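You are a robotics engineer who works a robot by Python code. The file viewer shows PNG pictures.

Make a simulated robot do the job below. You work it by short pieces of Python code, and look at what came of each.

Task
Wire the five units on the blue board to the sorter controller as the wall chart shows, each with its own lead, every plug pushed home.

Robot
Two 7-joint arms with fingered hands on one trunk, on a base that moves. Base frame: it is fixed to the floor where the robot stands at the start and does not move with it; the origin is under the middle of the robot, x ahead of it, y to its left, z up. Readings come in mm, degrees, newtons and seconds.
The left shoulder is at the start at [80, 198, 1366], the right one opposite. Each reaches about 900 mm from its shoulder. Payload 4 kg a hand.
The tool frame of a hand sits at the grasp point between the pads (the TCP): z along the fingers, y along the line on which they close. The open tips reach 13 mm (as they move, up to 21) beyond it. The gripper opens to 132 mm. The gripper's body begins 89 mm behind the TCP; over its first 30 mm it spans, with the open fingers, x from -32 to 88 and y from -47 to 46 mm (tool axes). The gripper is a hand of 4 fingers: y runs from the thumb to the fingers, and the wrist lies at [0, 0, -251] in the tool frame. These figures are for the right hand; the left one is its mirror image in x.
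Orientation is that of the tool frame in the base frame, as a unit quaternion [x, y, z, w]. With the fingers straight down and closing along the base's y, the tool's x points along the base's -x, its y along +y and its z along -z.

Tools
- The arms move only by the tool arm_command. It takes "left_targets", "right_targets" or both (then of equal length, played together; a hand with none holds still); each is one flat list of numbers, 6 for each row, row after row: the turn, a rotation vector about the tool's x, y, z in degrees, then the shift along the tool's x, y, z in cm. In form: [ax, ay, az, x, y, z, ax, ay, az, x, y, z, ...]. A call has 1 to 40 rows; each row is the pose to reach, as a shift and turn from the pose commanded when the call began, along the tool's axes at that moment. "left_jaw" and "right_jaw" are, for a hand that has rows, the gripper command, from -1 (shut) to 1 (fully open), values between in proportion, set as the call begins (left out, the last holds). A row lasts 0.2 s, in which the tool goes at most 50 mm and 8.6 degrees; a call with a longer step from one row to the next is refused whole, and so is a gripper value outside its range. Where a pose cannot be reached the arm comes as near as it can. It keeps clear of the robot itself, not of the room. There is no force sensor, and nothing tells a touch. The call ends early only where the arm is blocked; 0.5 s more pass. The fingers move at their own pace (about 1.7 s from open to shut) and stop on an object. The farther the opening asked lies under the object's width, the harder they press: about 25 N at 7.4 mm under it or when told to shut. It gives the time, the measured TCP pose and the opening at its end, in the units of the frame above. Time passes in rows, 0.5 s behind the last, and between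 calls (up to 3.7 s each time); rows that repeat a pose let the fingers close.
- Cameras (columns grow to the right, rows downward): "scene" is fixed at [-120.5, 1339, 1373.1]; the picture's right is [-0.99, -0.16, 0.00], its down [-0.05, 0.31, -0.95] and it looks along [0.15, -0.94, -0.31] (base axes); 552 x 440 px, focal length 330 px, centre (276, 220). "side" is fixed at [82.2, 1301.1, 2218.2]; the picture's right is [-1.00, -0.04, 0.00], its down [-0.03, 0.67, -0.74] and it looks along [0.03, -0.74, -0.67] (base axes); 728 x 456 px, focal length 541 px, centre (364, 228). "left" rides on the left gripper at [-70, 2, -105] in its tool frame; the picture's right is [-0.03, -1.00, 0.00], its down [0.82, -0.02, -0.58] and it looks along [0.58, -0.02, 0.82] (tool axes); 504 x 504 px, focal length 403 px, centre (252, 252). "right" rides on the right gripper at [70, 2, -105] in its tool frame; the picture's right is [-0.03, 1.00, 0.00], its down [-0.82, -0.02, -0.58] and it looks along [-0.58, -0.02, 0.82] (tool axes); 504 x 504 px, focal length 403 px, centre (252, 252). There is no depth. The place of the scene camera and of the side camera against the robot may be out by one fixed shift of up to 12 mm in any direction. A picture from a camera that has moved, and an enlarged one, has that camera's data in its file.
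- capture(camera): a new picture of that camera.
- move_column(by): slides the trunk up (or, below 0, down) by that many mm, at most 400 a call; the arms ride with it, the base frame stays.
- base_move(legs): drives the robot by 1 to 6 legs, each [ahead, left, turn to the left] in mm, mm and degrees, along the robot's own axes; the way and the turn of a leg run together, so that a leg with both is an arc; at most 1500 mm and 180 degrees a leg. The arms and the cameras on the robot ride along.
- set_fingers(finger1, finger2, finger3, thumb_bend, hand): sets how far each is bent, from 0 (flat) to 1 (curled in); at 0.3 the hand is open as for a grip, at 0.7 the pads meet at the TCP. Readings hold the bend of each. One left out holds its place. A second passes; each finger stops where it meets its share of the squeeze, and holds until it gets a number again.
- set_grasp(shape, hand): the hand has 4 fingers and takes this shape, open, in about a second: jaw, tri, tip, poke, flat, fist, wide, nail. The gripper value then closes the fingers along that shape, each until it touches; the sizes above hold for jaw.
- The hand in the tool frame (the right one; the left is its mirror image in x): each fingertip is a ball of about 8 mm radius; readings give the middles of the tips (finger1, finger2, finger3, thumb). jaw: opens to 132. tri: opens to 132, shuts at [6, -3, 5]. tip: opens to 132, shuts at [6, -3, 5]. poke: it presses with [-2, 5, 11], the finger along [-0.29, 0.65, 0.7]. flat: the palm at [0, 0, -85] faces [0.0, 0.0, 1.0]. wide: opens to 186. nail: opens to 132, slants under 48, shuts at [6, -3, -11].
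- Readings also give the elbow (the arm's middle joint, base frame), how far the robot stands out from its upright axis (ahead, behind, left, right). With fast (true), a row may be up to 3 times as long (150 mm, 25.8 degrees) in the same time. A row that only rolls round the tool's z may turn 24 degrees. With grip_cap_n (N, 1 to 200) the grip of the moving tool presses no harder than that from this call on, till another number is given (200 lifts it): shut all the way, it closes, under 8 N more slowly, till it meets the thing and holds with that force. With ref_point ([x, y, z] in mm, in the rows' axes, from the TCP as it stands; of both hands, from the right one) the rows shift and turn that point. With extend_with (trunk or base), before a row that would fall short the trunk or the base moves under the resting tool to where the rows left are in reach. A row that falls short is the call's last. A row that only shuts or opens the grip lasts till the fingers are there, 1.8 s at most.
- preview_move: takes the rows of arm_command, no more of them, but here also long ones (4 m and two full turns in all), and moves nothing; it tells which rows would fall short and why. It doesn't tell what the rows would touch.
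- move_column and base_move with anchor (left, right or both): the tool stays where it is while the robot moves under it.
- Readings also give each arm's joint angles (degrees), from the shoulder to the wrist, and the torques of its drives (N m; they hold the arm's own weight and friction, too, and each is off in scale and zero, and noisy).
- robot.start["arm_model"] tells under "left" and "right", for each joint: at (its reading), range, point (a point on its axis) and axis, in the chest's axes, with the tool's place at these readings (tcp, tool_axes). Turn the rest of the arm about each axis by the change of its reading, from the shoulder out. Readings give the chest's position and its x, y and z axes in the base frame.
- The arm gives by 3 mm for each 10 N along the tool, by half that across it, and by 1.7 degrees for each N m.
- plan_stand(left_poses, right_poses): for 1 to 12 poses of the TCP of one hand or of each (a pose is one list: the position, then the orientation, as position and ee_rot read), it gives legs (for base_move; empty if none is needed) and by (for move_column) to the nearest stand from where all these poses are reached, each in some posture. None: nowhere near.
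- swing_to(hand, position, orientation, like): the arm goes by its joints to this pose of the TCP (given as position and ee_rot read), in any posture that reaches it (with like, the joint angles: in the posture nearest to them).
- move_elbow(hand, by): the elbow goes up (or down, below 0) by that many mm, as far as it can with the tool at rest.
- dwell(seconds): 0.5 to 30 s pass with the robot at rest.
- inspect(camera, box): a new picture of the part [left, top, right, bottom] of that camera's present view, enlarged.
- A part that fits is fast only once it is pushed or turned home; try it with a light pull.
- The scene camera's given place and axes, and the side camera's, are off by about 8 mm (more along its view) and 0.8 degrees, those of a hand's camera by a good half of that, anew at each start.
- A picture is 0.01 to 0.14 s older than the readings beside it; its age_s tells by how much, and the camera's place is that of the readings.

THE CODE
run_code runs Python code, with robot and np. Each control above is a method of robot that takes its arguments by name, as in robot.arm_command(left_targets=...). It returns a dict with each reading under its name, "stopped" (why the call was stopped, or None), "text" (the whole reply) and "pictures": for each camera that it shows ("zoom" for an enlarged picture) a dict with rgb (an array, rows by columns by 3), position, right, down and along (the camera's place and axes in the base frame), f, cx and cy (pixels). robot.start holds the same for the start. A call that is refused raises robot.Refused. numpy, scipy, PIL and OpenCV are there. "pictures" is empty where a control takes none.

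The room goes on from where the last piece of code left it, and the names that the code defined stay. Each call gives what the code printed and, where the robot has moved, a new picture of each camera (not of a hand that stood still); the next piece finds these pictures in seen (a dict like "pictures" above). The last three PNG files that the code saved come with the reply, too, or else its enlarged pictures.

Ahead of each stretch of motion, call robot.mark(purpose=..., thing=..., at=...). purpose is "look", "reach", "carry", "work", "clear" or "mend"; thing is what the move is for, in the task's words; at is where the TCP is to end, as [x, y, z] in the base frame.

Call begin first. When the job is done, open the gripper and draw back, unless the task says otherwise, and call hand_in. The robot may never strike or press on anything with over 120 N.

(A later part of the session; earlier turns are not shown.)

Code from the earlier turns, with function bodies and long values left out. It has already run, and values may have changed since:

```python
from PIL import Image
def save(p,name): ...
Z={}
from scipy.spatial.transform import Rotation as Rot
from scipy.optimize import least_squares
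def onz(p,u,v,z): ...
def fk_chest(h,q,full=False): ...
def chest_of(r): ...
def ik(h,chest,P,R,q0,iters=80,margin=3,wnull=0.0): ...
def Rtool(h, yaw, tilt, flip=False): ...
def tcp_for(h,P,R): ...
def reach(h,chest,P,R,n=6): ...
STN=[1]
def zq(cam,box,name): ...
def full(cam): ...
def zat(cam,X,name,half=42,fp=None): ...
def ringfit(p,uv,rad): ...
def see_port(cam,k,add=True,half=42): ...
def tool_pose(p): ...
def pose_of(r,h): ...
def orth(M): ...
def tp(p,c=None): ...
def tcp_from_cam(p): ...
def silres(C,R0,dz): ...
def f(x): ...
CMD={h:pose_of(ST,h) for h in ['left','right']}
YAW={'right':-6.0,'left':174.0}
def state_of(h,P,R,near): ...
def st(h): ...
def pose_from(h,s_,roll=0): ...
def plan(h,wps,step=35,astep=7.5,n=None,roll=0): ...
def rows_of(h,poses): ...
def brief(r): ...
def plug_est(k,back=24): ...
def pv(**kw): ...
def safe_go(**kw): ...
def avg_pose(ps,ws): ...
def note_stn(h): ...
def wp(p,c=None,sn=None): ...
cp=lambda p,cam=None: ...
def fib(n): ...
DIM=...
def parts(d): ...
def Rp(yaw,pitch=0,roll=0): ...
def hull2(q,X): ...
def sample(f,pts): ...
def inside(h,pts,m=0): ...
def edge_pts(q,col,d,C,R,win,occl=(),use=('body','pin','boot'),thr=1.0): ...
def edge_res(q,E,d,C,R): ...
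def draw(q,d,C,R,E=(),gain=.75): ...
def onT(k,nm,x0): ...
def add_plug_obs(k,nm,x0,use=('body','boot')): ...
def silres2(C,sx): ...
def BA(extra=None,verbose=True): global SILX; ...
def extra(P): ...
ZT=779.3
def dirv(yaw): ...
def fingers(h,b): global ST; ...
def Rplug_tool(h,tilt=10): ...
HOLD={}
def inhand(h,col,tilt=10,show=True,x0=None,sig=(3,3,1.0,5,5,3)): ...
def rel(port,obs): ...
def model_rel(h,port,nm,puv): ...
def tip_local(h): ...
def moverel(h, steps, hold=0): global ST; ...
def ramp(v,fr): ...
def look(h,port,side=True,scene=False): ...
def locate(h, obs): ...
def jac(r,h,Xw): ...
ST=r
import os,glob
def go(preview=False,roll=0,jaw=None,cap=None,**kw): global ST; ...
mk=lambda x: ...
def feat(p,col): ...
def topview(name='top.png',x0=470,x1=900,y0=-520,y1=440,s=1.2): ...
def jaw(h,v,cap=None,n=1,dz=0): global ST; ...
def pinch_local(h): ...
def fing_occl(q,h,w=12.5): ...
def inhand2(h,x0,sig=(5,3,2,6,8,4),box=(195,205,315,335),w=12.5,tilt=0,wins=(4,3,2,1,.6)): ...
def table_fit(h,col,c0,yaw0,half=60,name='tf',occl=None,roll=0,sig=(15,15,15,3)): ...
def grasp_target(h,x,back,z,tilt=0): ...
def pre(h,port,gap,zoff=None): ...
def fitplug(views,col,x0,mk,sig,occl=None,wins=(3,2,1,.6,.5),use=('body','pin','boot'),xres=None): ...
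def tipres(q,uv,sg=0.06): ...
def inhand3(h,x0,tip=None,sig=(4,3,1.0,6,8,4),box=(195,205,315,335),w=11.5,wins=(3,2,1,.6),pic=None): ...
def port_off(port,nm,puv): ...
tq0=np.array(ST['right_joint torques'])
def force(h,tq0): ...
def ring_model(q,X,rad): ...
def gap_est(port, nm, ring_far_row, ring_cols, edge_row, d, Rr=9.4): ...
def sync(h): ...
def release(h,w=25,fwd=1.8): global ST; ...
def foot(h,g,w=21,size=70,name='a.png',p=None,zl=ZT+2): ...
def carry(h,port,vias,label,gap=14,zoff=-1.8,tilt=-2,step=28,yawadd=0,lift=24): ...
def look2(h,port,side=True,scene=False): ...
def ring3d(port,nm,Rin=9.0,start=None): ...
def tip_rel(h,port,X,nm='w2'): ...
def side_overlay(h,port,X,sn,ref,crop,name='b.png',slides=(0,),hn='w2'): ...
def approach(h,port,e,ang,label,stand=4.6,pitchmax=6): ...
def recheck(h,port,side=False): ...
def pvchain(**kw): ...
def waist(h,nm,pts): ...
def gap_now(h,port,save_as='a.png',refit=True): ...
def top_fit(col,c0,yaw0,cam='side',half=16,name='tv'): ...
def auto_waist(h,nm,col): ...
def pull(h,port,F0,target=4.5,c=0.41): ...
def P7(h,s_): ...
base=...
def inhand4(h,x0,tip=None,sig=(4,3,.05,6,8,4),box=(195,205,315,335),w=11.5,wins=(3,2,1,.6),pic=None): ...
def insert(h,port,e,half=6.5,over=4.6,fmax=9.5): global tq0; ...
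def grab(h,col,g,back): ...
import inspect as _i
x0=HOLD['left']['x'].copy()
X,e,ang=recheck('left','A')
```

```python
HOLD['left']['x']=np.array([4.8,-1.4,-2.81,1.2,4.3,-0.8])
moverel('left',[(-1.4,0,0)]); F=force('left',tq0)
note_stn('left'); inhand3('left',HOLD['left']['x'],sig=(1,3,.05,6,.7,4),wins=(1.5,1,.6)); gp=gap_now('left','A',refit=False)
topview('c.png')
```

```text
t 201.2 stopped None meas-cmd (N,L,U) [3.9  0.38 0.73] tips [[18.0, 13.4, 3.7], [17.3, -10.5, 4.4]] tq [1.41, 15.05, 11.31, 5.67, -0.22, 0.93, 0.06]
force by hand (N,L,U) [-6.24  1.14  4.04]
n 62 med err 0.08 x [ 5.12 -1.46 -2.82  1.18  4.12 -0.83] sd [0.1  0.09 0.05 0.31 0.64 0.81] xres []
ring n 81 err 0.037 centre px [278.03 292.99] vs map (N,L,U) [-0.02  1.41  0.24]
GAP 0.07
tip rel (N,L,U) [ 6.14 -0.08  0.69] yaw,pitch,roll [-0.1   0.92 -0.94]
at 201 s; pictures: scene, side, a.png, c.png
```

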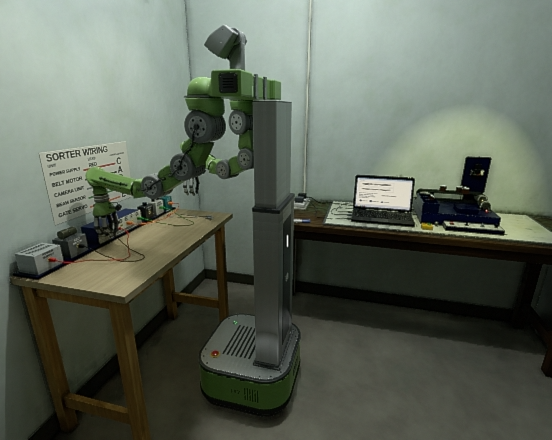

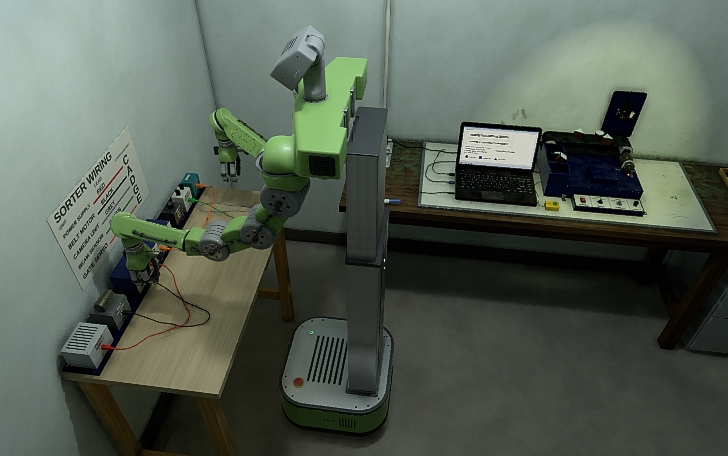

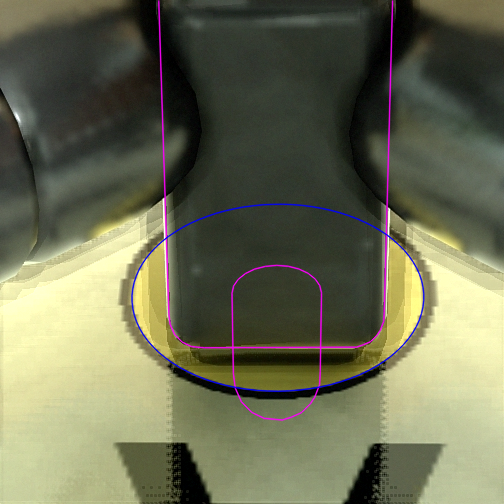

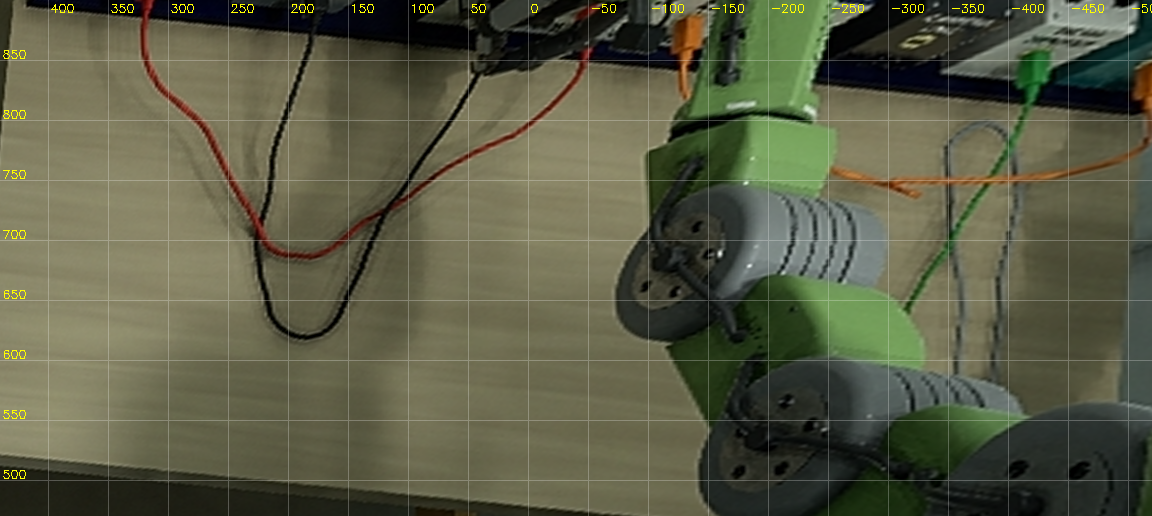

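```python
print(st('right'),ST['right_joint angles'],ST['left_joint angles'])
print([(j['range']) for j in robot.start['arm_model']['right']['joints']] if 'joints' in robot.start['arm_model']['right'] else robot.start['arm_model']['right'])
print([k for k in ST.keys()])
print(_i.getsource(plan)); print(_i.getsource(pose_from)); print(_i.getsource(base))
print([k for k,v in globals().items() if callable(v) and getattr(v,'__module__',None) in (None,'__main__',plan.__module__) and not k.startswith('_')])
```

```text
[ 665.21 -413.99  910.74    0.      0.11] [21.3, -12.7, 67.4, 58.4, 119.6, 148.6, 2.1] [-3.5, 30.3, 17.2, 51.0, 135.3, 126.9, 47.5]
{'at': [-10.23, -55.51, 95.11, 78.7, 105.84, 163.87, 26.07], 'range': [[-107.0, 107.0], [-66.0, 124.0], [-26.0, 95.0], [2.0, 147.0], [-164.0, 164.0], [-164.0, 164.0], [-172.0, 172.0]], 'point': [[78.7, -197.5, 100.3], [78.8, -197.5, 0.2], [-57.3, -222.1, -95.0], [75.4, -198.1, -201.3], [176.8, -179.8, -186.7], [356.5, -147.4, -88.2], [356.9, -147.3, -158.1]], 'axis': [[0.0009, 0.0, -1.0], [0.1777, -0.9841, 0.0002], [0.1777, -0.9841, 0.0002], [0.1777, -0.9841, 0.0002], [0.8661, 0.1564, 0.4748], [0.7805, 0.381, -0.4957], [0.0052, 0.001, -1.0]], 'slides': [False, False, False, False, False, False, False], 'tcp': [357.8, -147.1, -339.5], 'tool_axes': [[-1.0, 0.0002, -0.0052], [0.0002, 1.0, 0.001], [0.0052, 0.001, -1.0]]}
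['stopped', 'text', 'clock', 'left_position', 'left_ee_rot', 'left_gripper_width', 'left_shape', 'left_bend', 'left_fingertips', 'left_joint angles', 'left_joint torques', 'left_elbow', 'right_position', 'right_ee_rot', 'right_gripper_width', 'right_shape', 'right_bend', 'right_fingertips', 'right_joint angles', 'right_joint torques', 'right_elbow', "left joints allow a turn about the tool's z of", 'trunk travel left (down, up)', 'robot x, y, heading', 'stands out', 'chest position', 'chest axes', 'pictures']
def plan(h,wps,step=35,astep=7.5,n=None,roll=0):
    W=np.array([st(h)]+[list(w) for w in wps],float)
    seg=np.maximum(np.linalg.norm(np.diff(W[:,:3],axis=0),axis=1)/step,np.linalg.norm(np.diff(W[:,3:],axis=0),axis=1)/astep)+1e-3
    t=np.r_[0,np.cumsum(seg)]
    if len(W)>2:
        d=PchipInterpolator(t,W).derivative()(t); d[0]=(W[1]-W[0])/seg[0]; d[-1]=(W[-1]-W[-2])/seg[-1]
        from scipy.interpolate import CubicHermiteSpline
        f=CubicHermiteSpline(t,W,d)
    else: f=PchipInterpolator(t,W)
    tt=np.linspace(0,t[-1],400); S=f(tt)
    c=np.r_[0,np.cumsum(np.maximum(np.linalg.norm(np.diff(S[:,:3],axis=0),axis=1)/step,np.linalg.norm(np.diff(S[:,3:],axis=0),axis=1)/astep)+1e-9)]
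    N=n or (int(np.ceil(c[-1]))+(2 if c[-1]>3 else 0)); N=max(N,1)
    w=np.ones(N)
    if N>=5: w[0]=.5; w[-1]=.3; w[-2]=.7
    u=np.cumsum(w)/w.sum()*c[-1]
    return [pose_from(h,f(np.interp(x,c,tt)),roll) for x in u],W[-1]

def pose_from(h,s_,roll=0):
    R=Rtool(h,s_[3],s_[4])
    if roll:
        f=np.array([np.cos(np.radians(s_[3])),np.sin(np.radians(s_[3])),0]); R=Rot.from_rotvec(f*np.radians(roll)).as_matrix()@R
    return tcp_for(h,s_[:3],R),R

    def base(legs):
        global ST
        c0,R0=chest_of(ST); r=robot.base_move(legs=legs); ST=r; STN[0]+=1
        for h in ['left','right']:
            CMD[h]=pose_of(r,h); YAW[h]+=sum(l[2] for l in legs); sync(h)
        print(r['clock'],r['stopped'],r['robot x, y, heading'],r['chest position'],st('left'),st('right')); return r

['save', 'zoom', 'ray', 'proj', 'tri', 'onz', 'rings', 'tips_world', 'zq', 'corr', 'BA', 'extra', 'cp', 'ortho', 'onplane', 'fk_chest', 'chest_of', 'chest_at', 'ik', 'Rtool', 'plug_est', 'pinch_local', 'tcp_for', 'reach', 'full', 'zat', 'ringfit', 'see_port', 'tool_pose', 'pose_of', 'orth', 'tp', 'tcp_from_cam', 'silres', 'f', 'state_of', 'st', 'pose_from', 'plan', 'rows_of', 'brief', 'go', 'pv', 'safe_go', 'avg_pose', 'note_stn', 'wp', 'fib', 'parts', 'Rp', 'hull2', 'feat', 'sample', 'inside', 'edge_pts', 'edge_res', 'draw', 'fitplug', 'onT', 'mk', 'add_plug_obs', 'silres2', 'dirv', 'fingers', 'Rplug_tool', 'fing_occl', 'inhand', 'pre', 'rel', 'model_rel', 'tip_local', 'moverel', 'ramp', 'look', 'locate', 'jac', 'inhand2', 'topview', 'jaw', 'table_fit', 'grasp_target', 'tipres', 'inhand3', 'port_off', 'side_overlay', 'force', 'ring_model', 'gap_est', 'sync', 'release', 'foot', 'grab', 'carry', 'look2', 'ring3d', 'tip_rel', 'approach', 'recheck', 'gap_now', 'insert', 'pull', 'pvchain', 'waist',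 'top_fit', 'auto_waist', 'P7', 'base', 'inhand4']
at 201 s; pictures: none, as the robot has not moved
```

```python
for yw in (178,168,158,-182):
    W=[[620,-400,905,yw*0.35,0],[560,-370,880,yw*0.75,0],[536,-360,828,yw,0],[536,-360,788,yw,0]]
    print(yw); pvchain(right=W)
print(ST['trunk travel left (down, up)'],ST['chest position'],ST['right_elbow'],ST['stands out'])
```

```text
178
['every row is in reach']
168
['every row is in reach']
158
['every row is in reach']
-182
['every row is in reach']
[-723.0, 117.0] [220.1, -22.8, 1315.0] [386.9, -282.1, 1083.3] [684.0, 275.0, 275.0, 414.0]
at 201 s; pictures: scene, side
```

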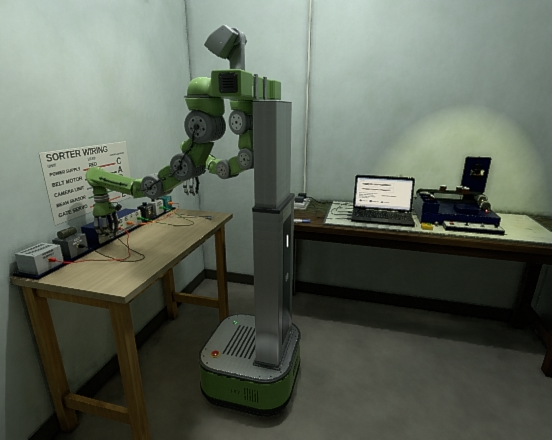

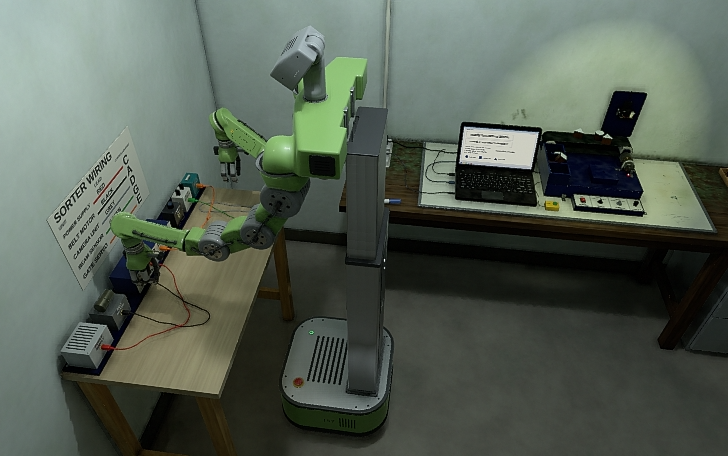

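```python
def track(h,W,step=32):
    poses,_=plan(h,W,step=step); q=np.array(ST[h+'_joint angles']); ch=chest_of(ST)
    for i,(P,R) in enumerate(poses):
        q,ep,er=ik(h,ch,P,R,q)
        if i%5==0 or i==len(poses)-1: print(i,q.round(0),round(ep,1),round(er,1))
for yw in (178,-182):
    W=[[620,-400,905,yw*0.35,0],[560,-370,880,yw*0.75,0],[536,-360,828,yw,0],[536,-360,788,yw,0]]
    print(yw); track('right',W); pv(right=dict(wps=W,step=32))
pvchain(left=[[820,80,862,354,0],[740,200,920,360,0],[620,440,930,375,0]])
```

```text
178
0 [ 21. -14.  68.  59. 120. 148.  -1.] 0.0 0.0
5 [ 23. -22.  77.  55. 124. 143. -34.] 0.1 0.0
10 [ 24. -30.  84.  53. 128. 138. -67.] 0.1 0.0
15 [ 23. -40.  91.  54. 132. 132. -97.] 0.1 0.0
20 [  21.  -47.   92.   57.  135.  126. -128.] 0.0 0.0
25 [  20.  -50.   87.   56.  142.  114. -151.] 0.0 0.0
27 [  20.  -47.   82.   55.  145.  109. -149.] 0.1 0.0
28 rows | OK
-182
0 [ 21. -14.  67.  60. 119. 149.   6.] 0.1 0.0
5 [ 20. -18.  63.  71. 112. 157.  36.] 0.1 0.0
10 [ 19. -21.  61.  78. 109. 161.  70.] 0.1 0.0
15 [ 18. -25.  58.  85. 109. 161. 107.] 0.1 0.0
20 [ 18. -24.  48.  94. 109. 161. 143.] 0.1 0.0
25 [ 22.   4. -12. 125. 110. 161. 169.] 9.0 4.1
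27 [ 22.  -3.   2. 115. 110. 161. 169.] 28.4 4.8
28 rows | OK
['every row is in reach']
at 201 s; pictures: scene, side
```

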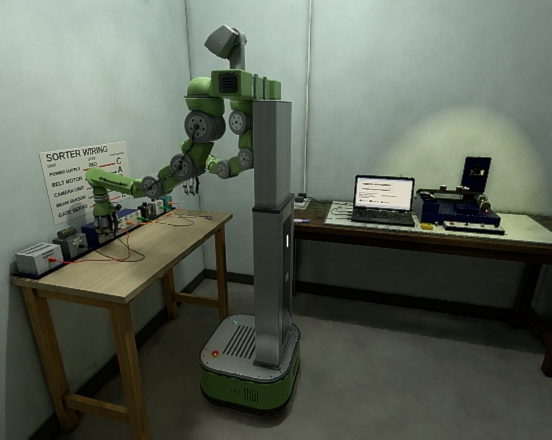

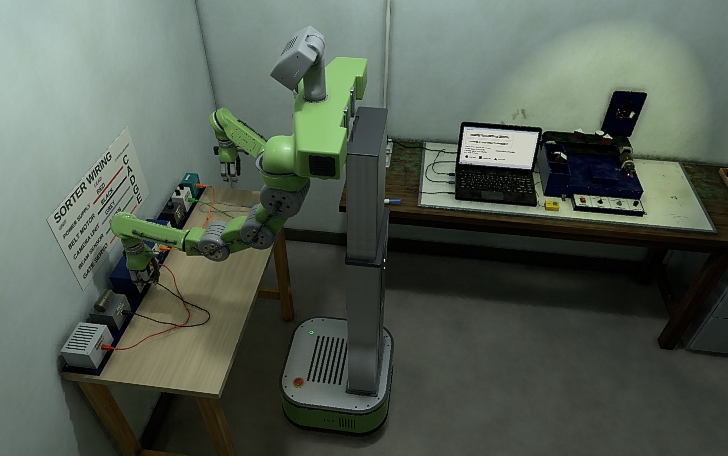

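```python
park=[620,420,925,370,0]
robot.mark(purpose='clear',thing='black lead plug in port A',at=[round(v) for v in pose_from('left',np.array(park,float))[0]])
r=release('left',w=26,fwd=2.8)
s0=st('left')
WL=[[s0[0]-2,s0[1],s0[2]+10,s0[3],s0[4]],[s0[0]-12,s0[1]+1,s0[2]+32,s0[3],s0[4]],[790,130,895,357,0],[700,290,920,364,0],park]
WR=[[620,-400,905,178*0.35,0],[560,-370,880,178*0.75,0],[537,-360,826,178,0]]
robot.mark(purpose='reach',thing='grey lead, first plug',at=[round(v) for v in pose_from('right',np.array(WR[-1],float))[0]])
r=safe_go(left=dict(wps=WL,step=32),right=dict(wps=WR,step=32,astep=8.2))
note_stn('right'); full('right'); topview('c.png')
save(zat('right',[537,-372,ZT+6],'g1',75),'a.png')
```

```text
t 202.3 w 26.3 [[-17.8, 20.9, 5.8], [18.1, 21.9, 5.1], [18.0, -22.1, 5.0], [-18.8, -20.2, 5.4]] tq [1.68, 16.31, 11.88, 6.41, -0.04, 0.1, 0.04]
STOPPED stopped in row 21 (right hand): the arm was blocked; the commanded pose is now the measured one
24 rows t 206.8 stopped stopped in row 21 (right hand): the arm was blocked; the commanded pose is now the measured one
left meas [662.79 351.36 923.47 366.99   0.21] cmd [662.79 351.36 923.47 366.99   0.21] q [35.1, -22.4, 71.6, 68.1, 109.7, 160.3, -2.9] tq [1.52, 8.14, 11.53, 6.09, -0.02, -0.08, 0.14] 
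  w 26.0 jaw [[-17.8, 20.9, 5.8], [17.9, 21.3, 5.3], [17.5, -20.7, 5.3], [-18.8, -20.2, 5.4]]
right meas [ 554.98 -369.97  869.94  146.03   -0.18] cmd [ 554.98 -369.97  869.94  146.03   -0.18] q [21.7, -44.1, 87.9, 59.1, 133.6, 128.8, -129.9] tq [0.49, 3.02, 12.68, 5.29, -0.07, -0.05, 0.04] 
  w 28.3 wide [[18.4, 22.2, 4.6], [-17.5, 21.2, 5.0], [-18.1, -21.6, 4.8], [17.3, -23.0, 5.0]]
at 207 s; pictures: scene, right, left, side, c.png, a.png
```

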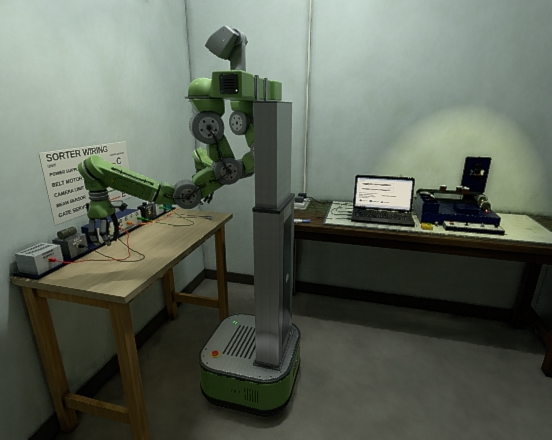

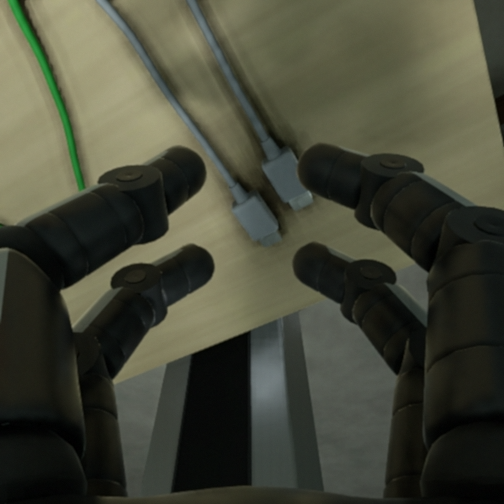

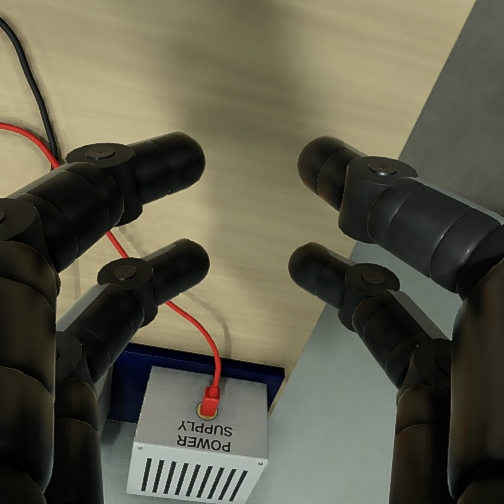

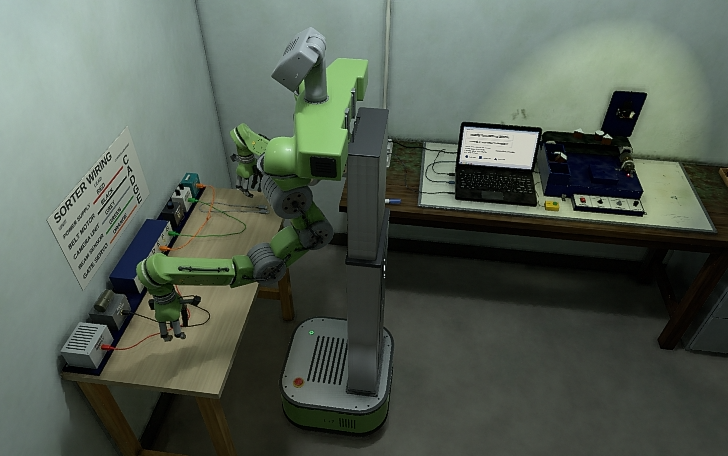

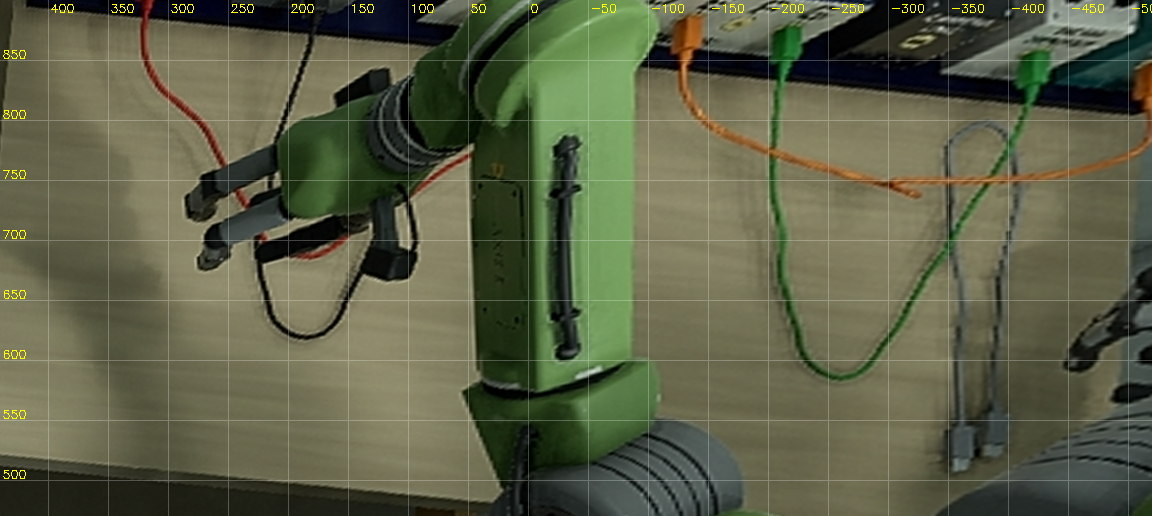

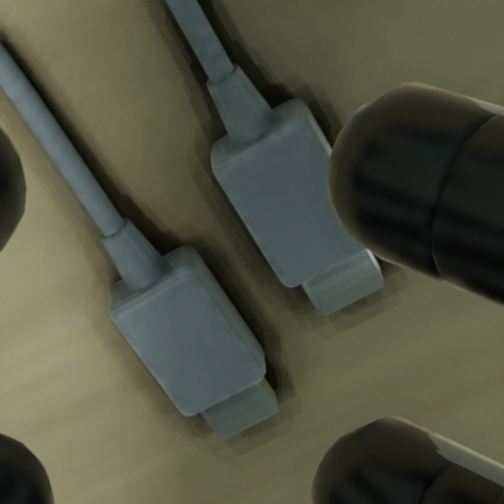

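```python
print(ST['text'])
cp_,cR=chest_of(ST)
for h in ('right','left'):
    T,RT,pts,axs=fk_chest(h,np.array(ST[h+'_joint angles']),True)
    print(h,np.round(pts),np.round(pts@cR.T+cp_))
save(zq('scene',[170,90,290,230],'sx'),'a.png'); save(zq('side',[220,90,400,240],'sy'),'b.png')
```

```text
clock: 206.8
left_position: [644.9, 349.2, 929.1]
left_ee_rot: [0.998, 0.061, 0.002, 0.003]
left_gripper_width: 26.0
left_shape: jaw
left_bend: [0.62, 0.62, 0.62, 0.62]
left_fingertips: [[-17.8, 20.9, 5.8], [17.9, 21.3, 5.3], [17.5, -20.7, 5.3], [-18.8, -20.2, 5.4]]
left_joint angles: [35.1, -22.4, 71.6, 68.1, 109.7, 160.3, -2.9]
left_joint torques: [1.52, 8.14, 11.53, 6.09, -0.02, -0.08, 0.14]
left_elbow: [389.4, 208.5, 1072.7]
right_position: [569.9, -380.0, 875.7]
right_ee_rot: [0.956, -0.292, 0.001, 0.002]
right_gripper_width: 28.3
right_shape: wide
right_bend: [0.62, 0.62, 0.62, 0.61]
right_fingertips: [[18.4, 22.2, 4.6], [-17.5, 21.2, 5.0], [-18.1, -21.6, 4.8], [17.3, -23.0, 5.0]]
right_joint angles: [21.7, -44.1, 87.9, 59.1, 133.6, 128.8, -129.9]
right_joint torques: [0.49, 3.02, 12.68, 5.29, -0.07, -0.05, 0.04]
right_elbow: [297.0, -237.6, 1092.5]
left joints allow a turn about the tool's z of: [180.0, -170.0]
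right joints allow a turn about the tool's z of: [330.0, 0.0]
trunk travel left (down, up): [-720.0, 120.0]
robot x, y, heading: [213.6, -21.2, -6.1]
stands out: [477.0, 275.0, 477.0, 387.0]
chest position: [218.7, -20.9, 1310.9]
chest axes: [[0.9947, -0.1033, -0.0015], [0.1033, 0.9947, -0.0001], [0.0015, 0.0, 1.0]]
stopped in row 21 (right hand): the arm was blocked; the commanded pose is now the measured one
right [[  79. -198.  100.]
 [  79. -198.    0.]
 [ -30. -154. -120.]
 [ 103. -207. -217.]
 [ 198. -245. -230.]
 [ 386. -320. -183.]
 [ 387. -320. -253.]] [[ 277. -225. 1411.]
 [ 277. -225. 1311.]
 [ 173. -171. 1190.]
 [ 299. -237. 1094.]
 [ 390. -285. 1081.]
 [ 570. -379. 1127.]
 [ 570. -379. 1057.]]
left [[  79.  198.  100.]
 [  79.  198.    0.]
 [  27.  161. -155.]
 [ 150.  247. -237.]
 [ 234.  307. -225.]
 [ 385.  413. -129.]
 [ 386.  412. -199.]] [[ 318.  168. 1411.]
 [ 317.  168. 1311.]
 [ 262.  136. 1156.]
 [ 393.  210. 1073.]
 [ 483.  260. 1086.]
 [ 644.  350. 1181.]
 [ 645.  350. 1111.]]
at 207 s; pictures: a.png, b.png
```

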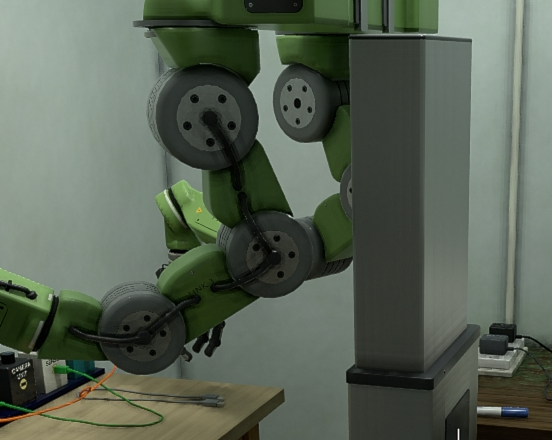

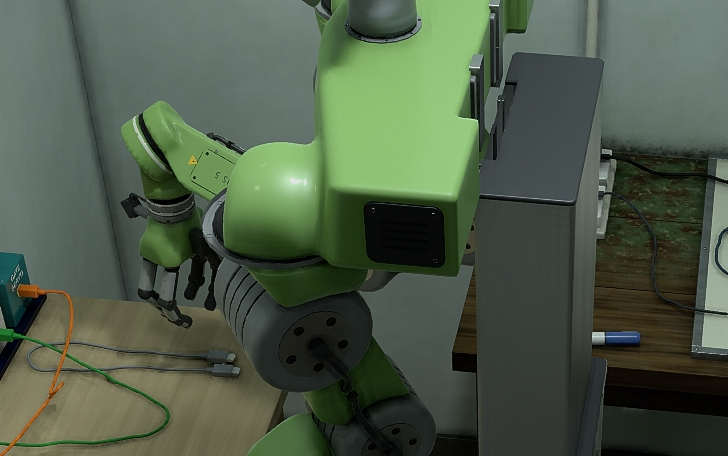

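```python
def family(h,s,dz=0,j2s=(-45,-35,-25,-15,-5,5),q0=None):
    P,R=pose_from(h,np.array(s,float)); cp_,cR=chest_of(ST); cp_=cp_+[0,0,dz]; Pt=cR.T@(P-cp_); Rt=cR.T@R
    q=np.array(ST[h+'_joint angles'] if q0 is None else q0,float)
    for j2 in j2s:
        def res(q_):
            T,RT,pts,axs=fk_chest(h,q_,True); return np.r_[(Pt-T),200*Rot.from_matrix(Rt@RT.T).as_rotvec(),(q_[1]-j2)*3]
        s_=least_squares(res,q); q=s_.x; T,RT,pts,axs=fk_chest(h,q,True)
        print('  ',q.round(0),'err',round(np.linalg.norm(s_.fun),1),'j3 pt',pts[2].round(0),'elbow z',round((cR@pts[3]+cp_)[2]))
for dz in (0,60,110):
    for s in (st('right'),[537,-360,826,178,0],[547,-387,788,180,0]):
        print(dz,s); family('right',s,dz,j2s=(-45,-35,-25,-15))
```

```text
0 [ 554.98 -369.97  869.94  146.03   -0.18]
   [  22.  -45.   90.   58.  135.  128. -129.] err 0.0 j3 pt [ -31. -153. -119.] elbow z 1098
   [  22.  -35.   71.   74.  125.  141. -139.] err 0.0 j3 pt [ -10. -162. -137.] elbow z 1059
   [  22.  -25.   53.   87.  114.  155. -150.] err 0.0 j3 pt [  13. -171. -152.] elbow z 1028
   [  22.  -15.   36.  100.   90.  180. -174.] err 0.5 j3 pt [  38. -181. -162.] elbow z 1004
0 [537, -360, 826, 178, 0]
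   [  20.  -45.   78.   66.  137.  123. -157.] err 0.0 j3 pt [ -33. -157. -119.] elbow z 1071
   [  20.  -35.   59.   81.  130.  134. -163.] err 0.0 j3 pt [ -12. -165. -137.] elbow z 1036
   [  20.  -25.   42.   94.  123.  144. -171.] err 0.0 j3 pt [  12. -173. -152.] elbow z 1008
   [  20.  -15.   24.  106.  116.  153. -178.] err 0.0 j3 pt [  38. -183. -162.] elbow z 988
0 [547, -387, 788, 180, 0]
   [  23.  -45.   92.   38.  148.  103. -151.] err 0.0 j3 pt [ -30. -151. -119.] elbow z 1105
   [  23.  -35.   67.   64.  140.  118. -159.] err 0.0 j3 pt [ -10. -159. -137.] elbow z 1050
   [  23.  -25.   47.   80.  134.  128. -165.] err 0.0 j3 pt [  14. -169. -152.] elbow z 1016
   [  23.  -15.   27.   94.  129.  136. -170.] err 0.0 j3 pt [  39. -180. -162.] elbow z 993
60 [ 554.98 -369.97  869.94  146.03   -0.18]
   [  22.  -45.   90.   46.  144.  110. -120.] err 0.0 j3 pt [ -31. -153. -119.] elbow z 1159
   [  22.  -35.   67.   67.  137.  124. -127.] err 0.0 j3 pt [ -10. -162. -137.] elbow z 1111
   [  22.  -25.   48.   83.  130.  134. -134.] err 0.0 j3 pt [  13. -171. -152.] elbow z 1078
   [  22.  -15.   29.   96.  124.  143. -140.] err 0.0 j3 pt [  39. -181. -162.] elbow z 1055
60 [537, -360, 826, 178, 0]
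   [  20.  -45.   80.   52.  147.  105. -147.] err 0.0 j3 pt [ -33. -157. -119.] elbow z 1135
   [  20.  -35.   58.   72.  141.  117. -153.] err 0.0 j3 pt [ -12. -165. -137.] elbow z 1093
   [  20.  -25.   38.   87.  136.  125. -158.] err 0.0 j3 pt [  12. -173. -152.] elbow z 1064
   [  20.  -15.   19.  100.  132.  131. -162.] err 0.0 j3 pt [  38. -183. -162.] elbow z 1044
60 [547, -387, 788, 180, 0]
   [  23.  -43.   96.   19.  156.   83. -143.] err 9.0 j3 pt [ -27. -152. -122.] elbow z 1177
   [  23.  -35.   72.   46.  150.   99. -150.] err 0.0 j3 pt [ -10. -159. -137.] elbow z 1120
   [  23.  -25.   47.   69.  144.  111. -155.] err 0.0 j3 pt [  14. -169. -152.] elbow z 1076
   [  23.  -15.   26.   85.  140.  118. -159.] err 0.0 j3 pt [  39. -180. -162.] elbow z 1051
110 [ 554.98 -369.97  869.94  146.03   -0.18]
   [  22.  -45.  101.   19.  154.   89. -110.] err 2.0 j3 pt [ -31. -154. -119.] elbow z 1239
   [  22.  -35.   68.   57.  145.  109. -119.] err 0.0 j3 pt [ -10. -162. -137.] elbow z 1163
   [  22.  -25.   46.   76.  139.  120. -124.] err 0.0 j3 pt [  13. -171. -152.] elbow z 1125
   [  22.  -15.   26.   90.  135.  127. -129.] err 0.0 j3 pt [  39. -181. -162.] elbow z 1101
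110 [537, -360, 826, 178, 0]
   [  20.  -45.   96.   19.  156.   82. -137.] err 1.2 j3 pt [ -32. -157. -119.] elbow z 1224
   [  20.  -35.   61.   59.  148.  102. -146.] err 0.0 j3 pt [ -12. -165. -137.] elbow z 1148
   [  20.  -25.   39.   77.  144.  111. -150.] err 0.0 j3 pt [  12. -173. -152.] elbow z 1114
   [  20.  -15.   18.   91.  141.  116. -153.] err 0.0 j3 pt [  38. -183. -162.] elbow z 1093
110 [547, -387, 788, 180, 0]
   [  23.  -41.   88.   19.  160.   74. -140.] err 22.3 j3 pt [ -22. -154. -127.] elbow z 1207
   [  23.  -34.   82.   19.  158.   78. -141.] err 5.7 j3 pt [  -7. -160. -139.] elbow z 1197
   [  23.  -25.   96.  -15.  162.   65. -137.] err 0.0 j3 pt [  14. -169. -152.] elbow z 1247
   [  23.  -15.   98.  -35.  165.   56. -134.] err 0.0 j3 pt [  39. -180. -162.] elbow z 1275
at 207 s; pictures: none, as the robot has not moved
```

```python
a=zat('right',[532,-360,ZT+6],'gy1',42); save(a,'a.png')
a=zat('right',[543,-387,ZT+6],'gy2',42); save(a,'b.png')
full('side'); save(zat('side',[537,-373,ZT+6],'gys',10),'c.png')
```

```text
at 207 s; pictures: a.png, b.png, c.png
```

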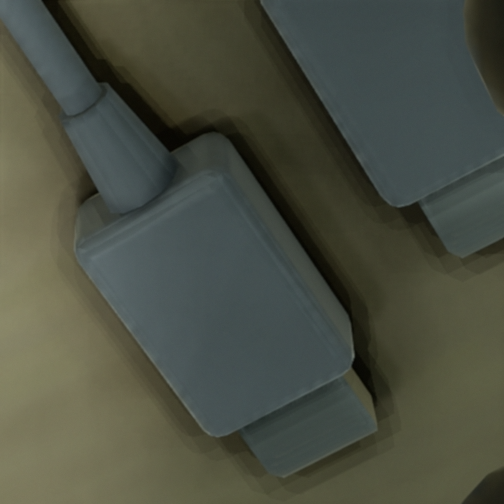

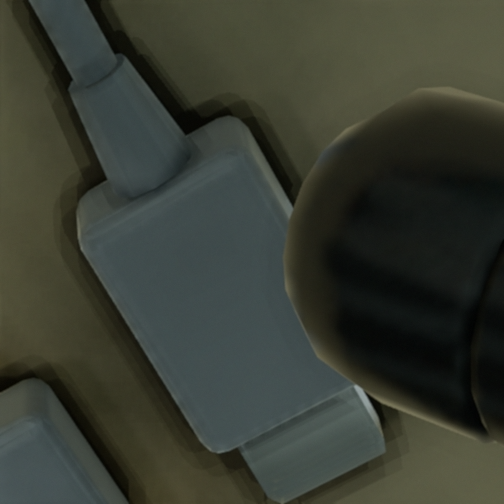

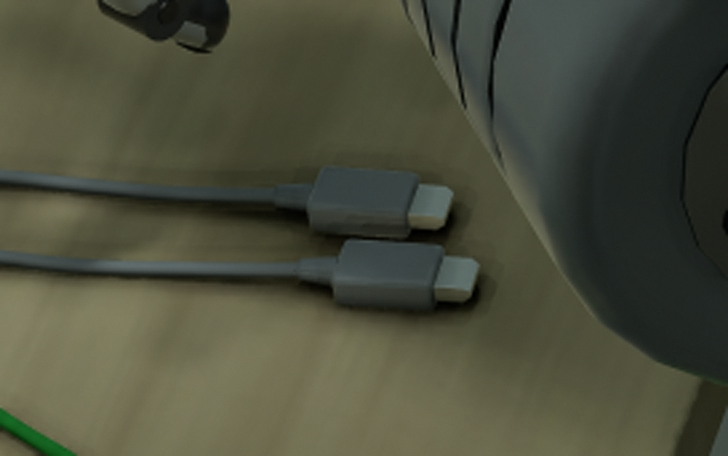

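```python
def usbd(v): 
    d=dict(DIM['usb']); d.update(L=v[0],W=v[1],H=v[2],pl=v[3],pw=v[4],ph=v[5],bl=v[6],b0=v[7],b1=v[8],r=v[9]); return d
q1=wp(Z['gy1']); qs=wp(Z['gys'])
print(onz(q1,265,300,ZT+10) if False else '')
mk=lambda x:(usbd(x[3:13]),np.array([x[0],x[1],ZT+x[5]/2]),Rp(x[2]))
v0=[25.5,17,11,10,12,4.5,9.2,3.9,2.7,1.8]
x,ims=fitplug([q1],'y',np.r_[531.5,-361,178,v0],mk,np.r_[5,5,5,1,1,1,1,.5,.5,1,.5,.5,.5],wins=(4,3,2,1,.6,.5))
Image.fromarray(ims[0]).save('a.png'); xa=x
x,ims=fitplug([qs],'y',np.r_[531.5,-360,178,v0],mk,np.r_[5,5,5,1,1,1,1,.5,.5,1,.5,.5,.5],wins=(4,3,2,1,.8))
Image.fromarray(ims[0]).save('b.png'); xb=x
```

```text
n 55 med err 0.12 x [ 529.35 -362.58  175.92   24.23   16.45   11.      9.16   12.76    4.53    9.2     4.16    2.7     2.02] sd [0.25 0.11 0.4  0.49 0.26 0.71 0.37 0.25 0.49 1.   0.15 0.5  0.35] xres []
n 129 med err 0.1 x [ 529.8  -356.3   178.99   25.76   17.24    9.47    9.02   11.29    3.65    9.27    3.9     2.78    1.95] sd [0.13 0.28 0.25 0.25 0.51 0.47 0.2  0.37 0.34 0.96 0.5  0.14 0.34] xres []
at 207 s; pictures: a.png, b.png
```

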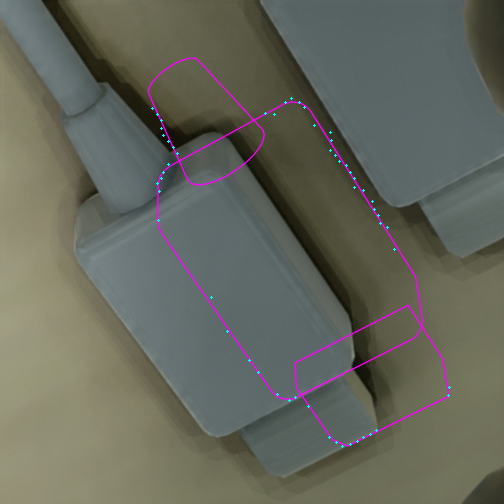

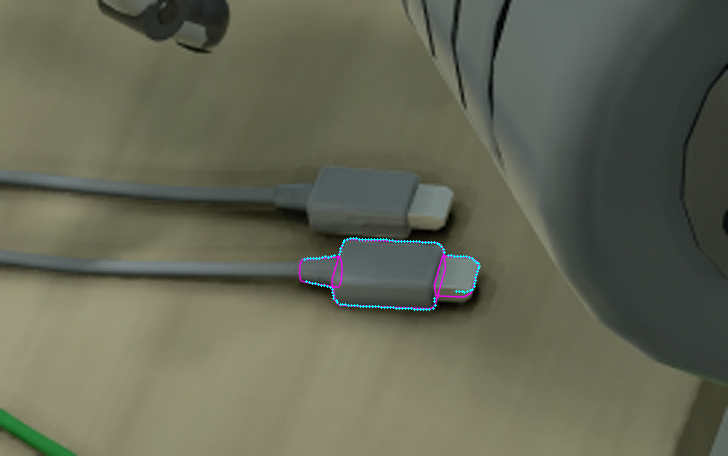

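```python
v0=[25.5,17,10,9.2,12,4.5,9.2,3.9,2.7,1.9]
x,ims=fitplug([q1],'y',np.r_[528.5,-354,179,v0],mk,np.r_[5,5,5,1,1,1,1,.5,.5,1,.5,.5,.5],wins=(3,2,1,.6,.5))
Image.fromarray(ims[0]).save('a.png'); xa=x
q2=wp(Z['gy2'])
occ=[np.array([[283,250],[320,150],[420,85],[504,100],[504,440],[330,365]],float)]
x,ims=fitplug([q2],'y',np.r_[539,-381,176,xa[3:]],mk,np.r_[5,5,5,.3,.3,.3,1,.5,.5,1,.5,.5,.5],wins=(4,3,2,1,.6,.5),occl=[occ])
Image.fromarray(ims[0]).save('b.png'); xb=x
x,ims=fitplug([qs],'y',np.r_[540,-384,178,xa[3:]],mk,np.r_[5,5,5,.1,.1,.1,.1,.1,.1,.1,.1,.1,.1],wins=(4,3,2,1,.8))
Image.fromarray(ims[0]).save('c.png')
```

```text
n 137 med err 0.02 x [ 530.11 -354.48  176.53   26.16   17.14   10.05    8.7    12.13    4.47    9.2     4.19    2.7     2.03] sd [0.14 0.08 0.17 0.32 0.17 0.42 0.25 0.16 0.42 1.   0.06 0.5  0.31] xres []
n 114 med err 0.03 x [ 541.2  -382.86  175.67   26.21   17.25   10.09    8.7    12.25    4.55    9.26    4.19    2.8     2.06] sd [0.11 0.04 0.13 0.24 0.12 0.27 0.23 0.14 0.46 0.95 0.5  0.17 0.23] xres []
n 124 med err 0.07 x [ 540.76 -383.9   176.05   26.13   17.12   10.02    8.68   12.15    4.47    9.2     4.17    2.7     2.09] sd [0.07 0.07 0.24 0.08 0.09 0.09 0.08 0.09 0.09 0.1  0.06 0.1  0.08] xres []
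at 207 s; pictures: a.png, b.png, c.png
```

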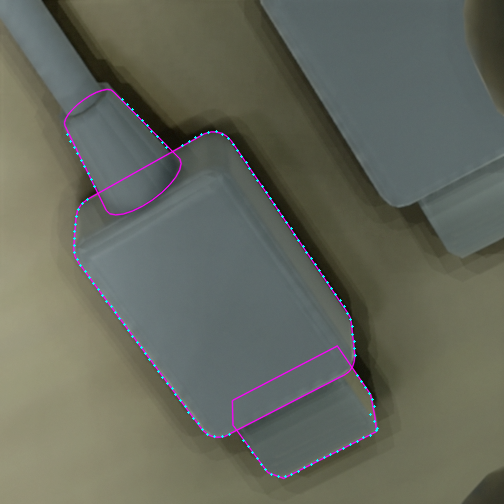

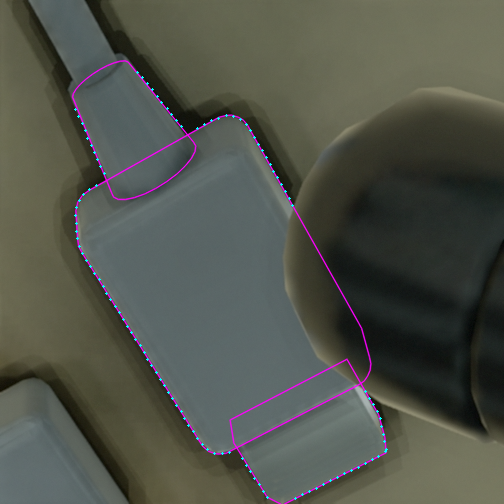

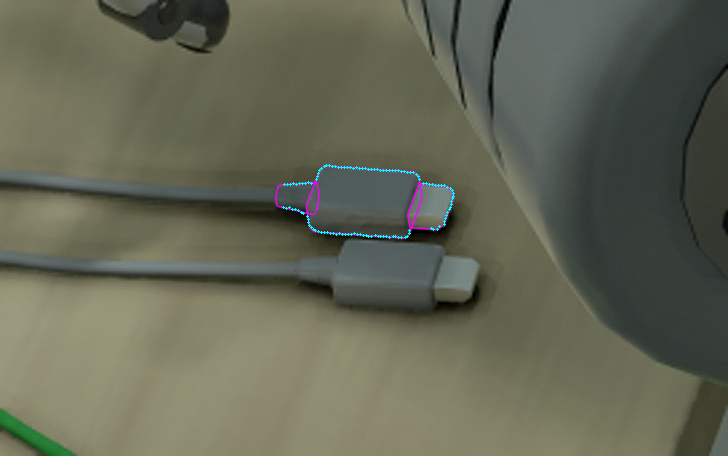

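```python
DIM['usb']=dict(L=25.8,W=16.9,H=9.7,r=1.9,pl=8.9,pw=12,ph=4.5,bl=9.4,b0=4.0,b1=2.7)
robot.mark(purpose='mend',thing='room for the right arm to reach the grey lead',at=[round(v) for v in CMD['right'][0]])
r=robot.move_elbow(hand='right',by=-45); ST=r; STN[0]+=1; print(r['text'])
y1=np.array([530.1,-354.5,176.4]); f_=dirv(y1[2]); l_=dirv(y1[2]-90)   # l_ points to +y
hv=[*(np.array([y1[0],y1[1],806])-4.5*f_+8.2*l_),y1[2],0]; print(hv)
W=[[540,-352,835,170,0],hv]
track('right',W); pv(right=dict(wps=W,step=20))
```

```text
clock: 207.6
left_position: [644.8, 349.6, 928.6]
left_ee_rot: [0.998, 0.06, 0.002, 0.002]
left_gripper_width: 26.0
left_shape: jaw
left_bend: [0.62, 0.62, 0.62, 0.62]
left_fingertips: [[-17.8, 20.9, 5.8], [17.9, 21.3, 5.3], [17.5, -20.7, 5.3], [-18.8, -20.2, 5.4]]
left_joint angles: [35.1, -22.3, 71.4, 68.1, 109.7, 160.2, -2.8]
left_joint torques: [1.76, 8.36, 11.94, 5.64, -0.08, 0.04, 0.07]
left_elbow: [389.4, 208.5, 1072.7]
right_position: [569.7, -379.7, 875.5]
right_ee_rot: [0.956, -0.292, 0.001, 0.002]
right_gripper_width: 28.3
right_shape: wide
right_bend: [0.62, 0.62, 0.62, 0.61]
right_fingertips: [[18.4, 22.2, 4.6], [-17.5, 21.2, 5.0], [-18.1, -21.6, 4.8], [17.3, -23.0, 5.0]]
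right_joint angles: [21.7, -44.0, 87.9, 59.1, 133.6, 128.8, -129.9]
right_joint torques: [0.88, 3.75, 13.12, 5.24, -0.11, 0.0, 0.07]
right_elbow: [297.0, -237.6, 1092.5]
trunk travel left (down, up): [-720.0, 120.0]
robot x, y, heading: [213.5, -21.2, -6.1]
stands out: [477.0, 275.0, 477.0, 387.0]
chest position: [218.4, -20.7, 1310.8]
chest axes: [[0.9947, -0.1032, -0.0013], [0.1032, 0.9947, -0.0003], [0.0013, 0.0001, 1.0]]
[np.float64(535.1060025380675), np.float64(-346.59873816477005), np.float64(806.0), np.float64(176.4), 0]
0 [  22.  -45.   88.   59.  134.  128. -132.] 0.0 0.0
5 [  18.  -49.   83.   61.  141.  116. -148.] 0.0 0.0
6 [  18.  -49.   82.   61.  142.  115. -148.] 0.0 0.0
7 rows | OK
at 208 s; pictures: scene, side
```

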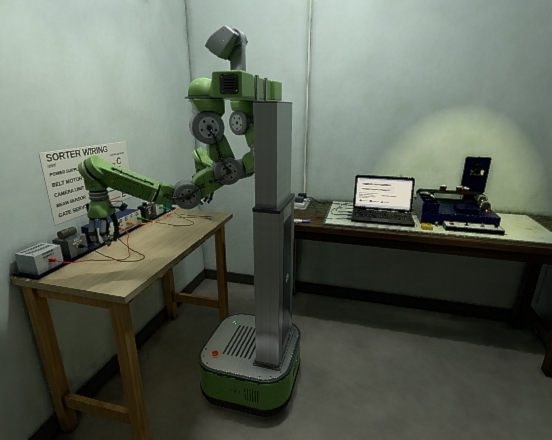

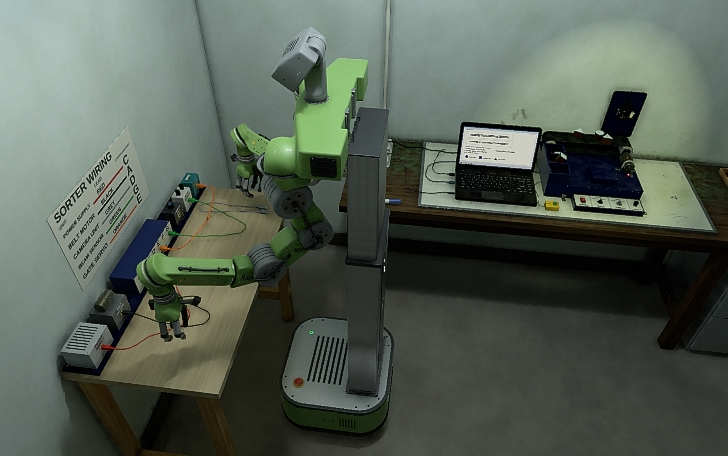

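```python
for a in (-8,-20,-35,-45,-60,20):
    r=robot.preview_move(right_targets=[0,0,a,0,0,0]); print(a,[l for l in r['text'].split('\n') if 'fingertips' not in l])
print(r.keys())
for k in r:
    if k not in('text','pictures'): print(k,r[k])
save(zq('scene',[195,130,265,200],'sx'),'a.png')
```

```text
-8 ['every row is in reach']
-20 ['every row is in reach']
-35 ['every row is in reach']
-45 ['every row is in reach']
-60 ["right hand would fall short: row 1 (row 1: the arm would meet the robot's body; short by 0.0 mm and 18.0 degrees; another posture of the arm reaches the last pose; with extend_with the robot looks for a place from which the rows are in reach)"]
20 ['every row is in reach']
dict_keys(['stopped', 'text', 'every row is in reach', 'right fingertips at the last pose, as now bent (base frame)', 'pictures'])
stopped None
every row is in reach 
right fingertips at the last pose, as now bent (base frame) [[562.0, -407.0, 870.0], [541.0, -378.0, 870.0], [576.0, -352.0, 870.0], [598.0, -381.0, 870.0]]
at 208 s; pictures: scene, side, a.png
```

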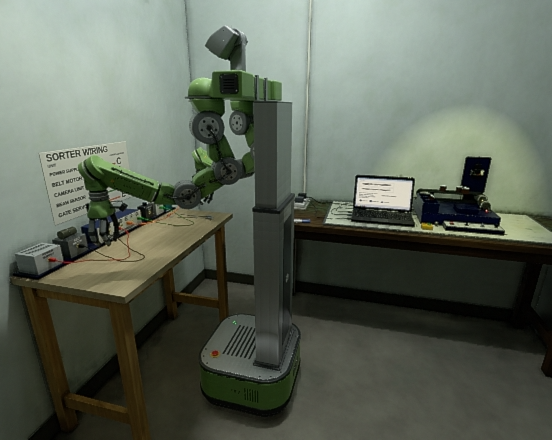

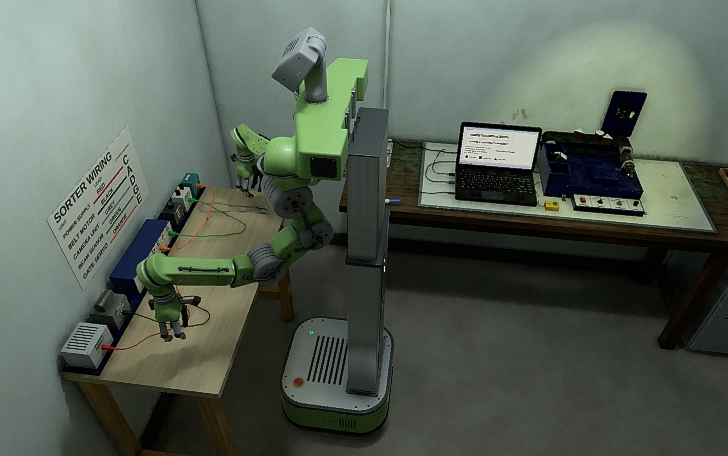

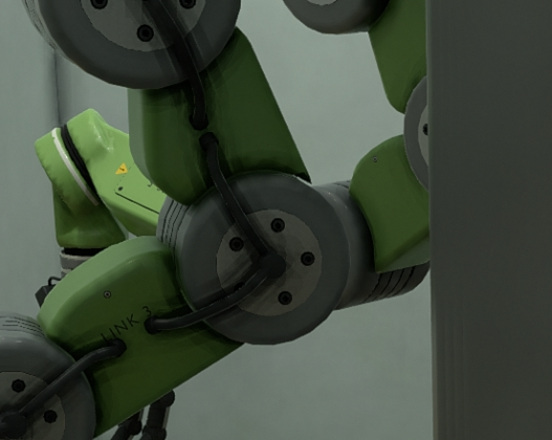

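```python
def posture(h,s,j2,q0=None):
    P,R=pose_from(h,np.array(s,float)); cp_,cR=chest_of(ST); Pt=cR.T@(P-cp_); Rt=cR.T@R
    q=np.array(ST[h+'_joint angles'] if q0 is None else q0,float)
    def res(q_):
        T,RT,pts,axs=fk_chest(h,q_,True); return np.r_[(Pt-T),200*Rot.from_matrix(Rt@RT.T).as_rotvec(),(q_[1]-j2)*3]
    return least_squares(res,q).x
def jpath(h,q1):
    q0=np.array(ST[h+'_joint angles']); cp_,cR=chest_of(ST)
    for t in np.linspace(0,1,7):
        T,RT,pts,axs=fk_chest(h,q0+(q1-q0)*t,True); print(round(t,2),state_of(h,cR@T+cp_,cR@RT,YAW[h]),pts[2].round(0))
hv[2]=812
qh=posture('right',hv,-31); print(qh); jpath('right',qh)
print(posture('right',[535,-339,787.6,176,0],-31,qh))
```

```text
[  17.94  -31.     48.97   88.28  129.7   134.94 -160.58]
0.0 [ 555.62 -370.18  870.41  146.01   -0.31] [ -29. -154. -121.]
0.17 [ 553.26 -366.62  858.53  151.09   -0.23] [ -26. -157. -125.]
0.33 [ 550.42 -362.88  847.44  156.16   -0.16] [ -22. -160. -129.]
0.5 [ 547.16 -358.98  837.19  161.23   -0.09] [ -17. -163. -133.]
0.67 [ 543.49 -354.95  827.83  166.29   -0.05] [ -13. -166. -137.]
0.83 [ 539.47 -350.82  819.42  171.35   -0.01] [  -8. -168. -140.]
1.0 [ 535.14 -346.59  812.01  176.4    -0.  ] [  -3. -171. -144.]
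[  16.64  -31.     46.75   86.52  134.27  128.06 -154.32]
at 208 s; pictures: none, as the robot has not moved
```

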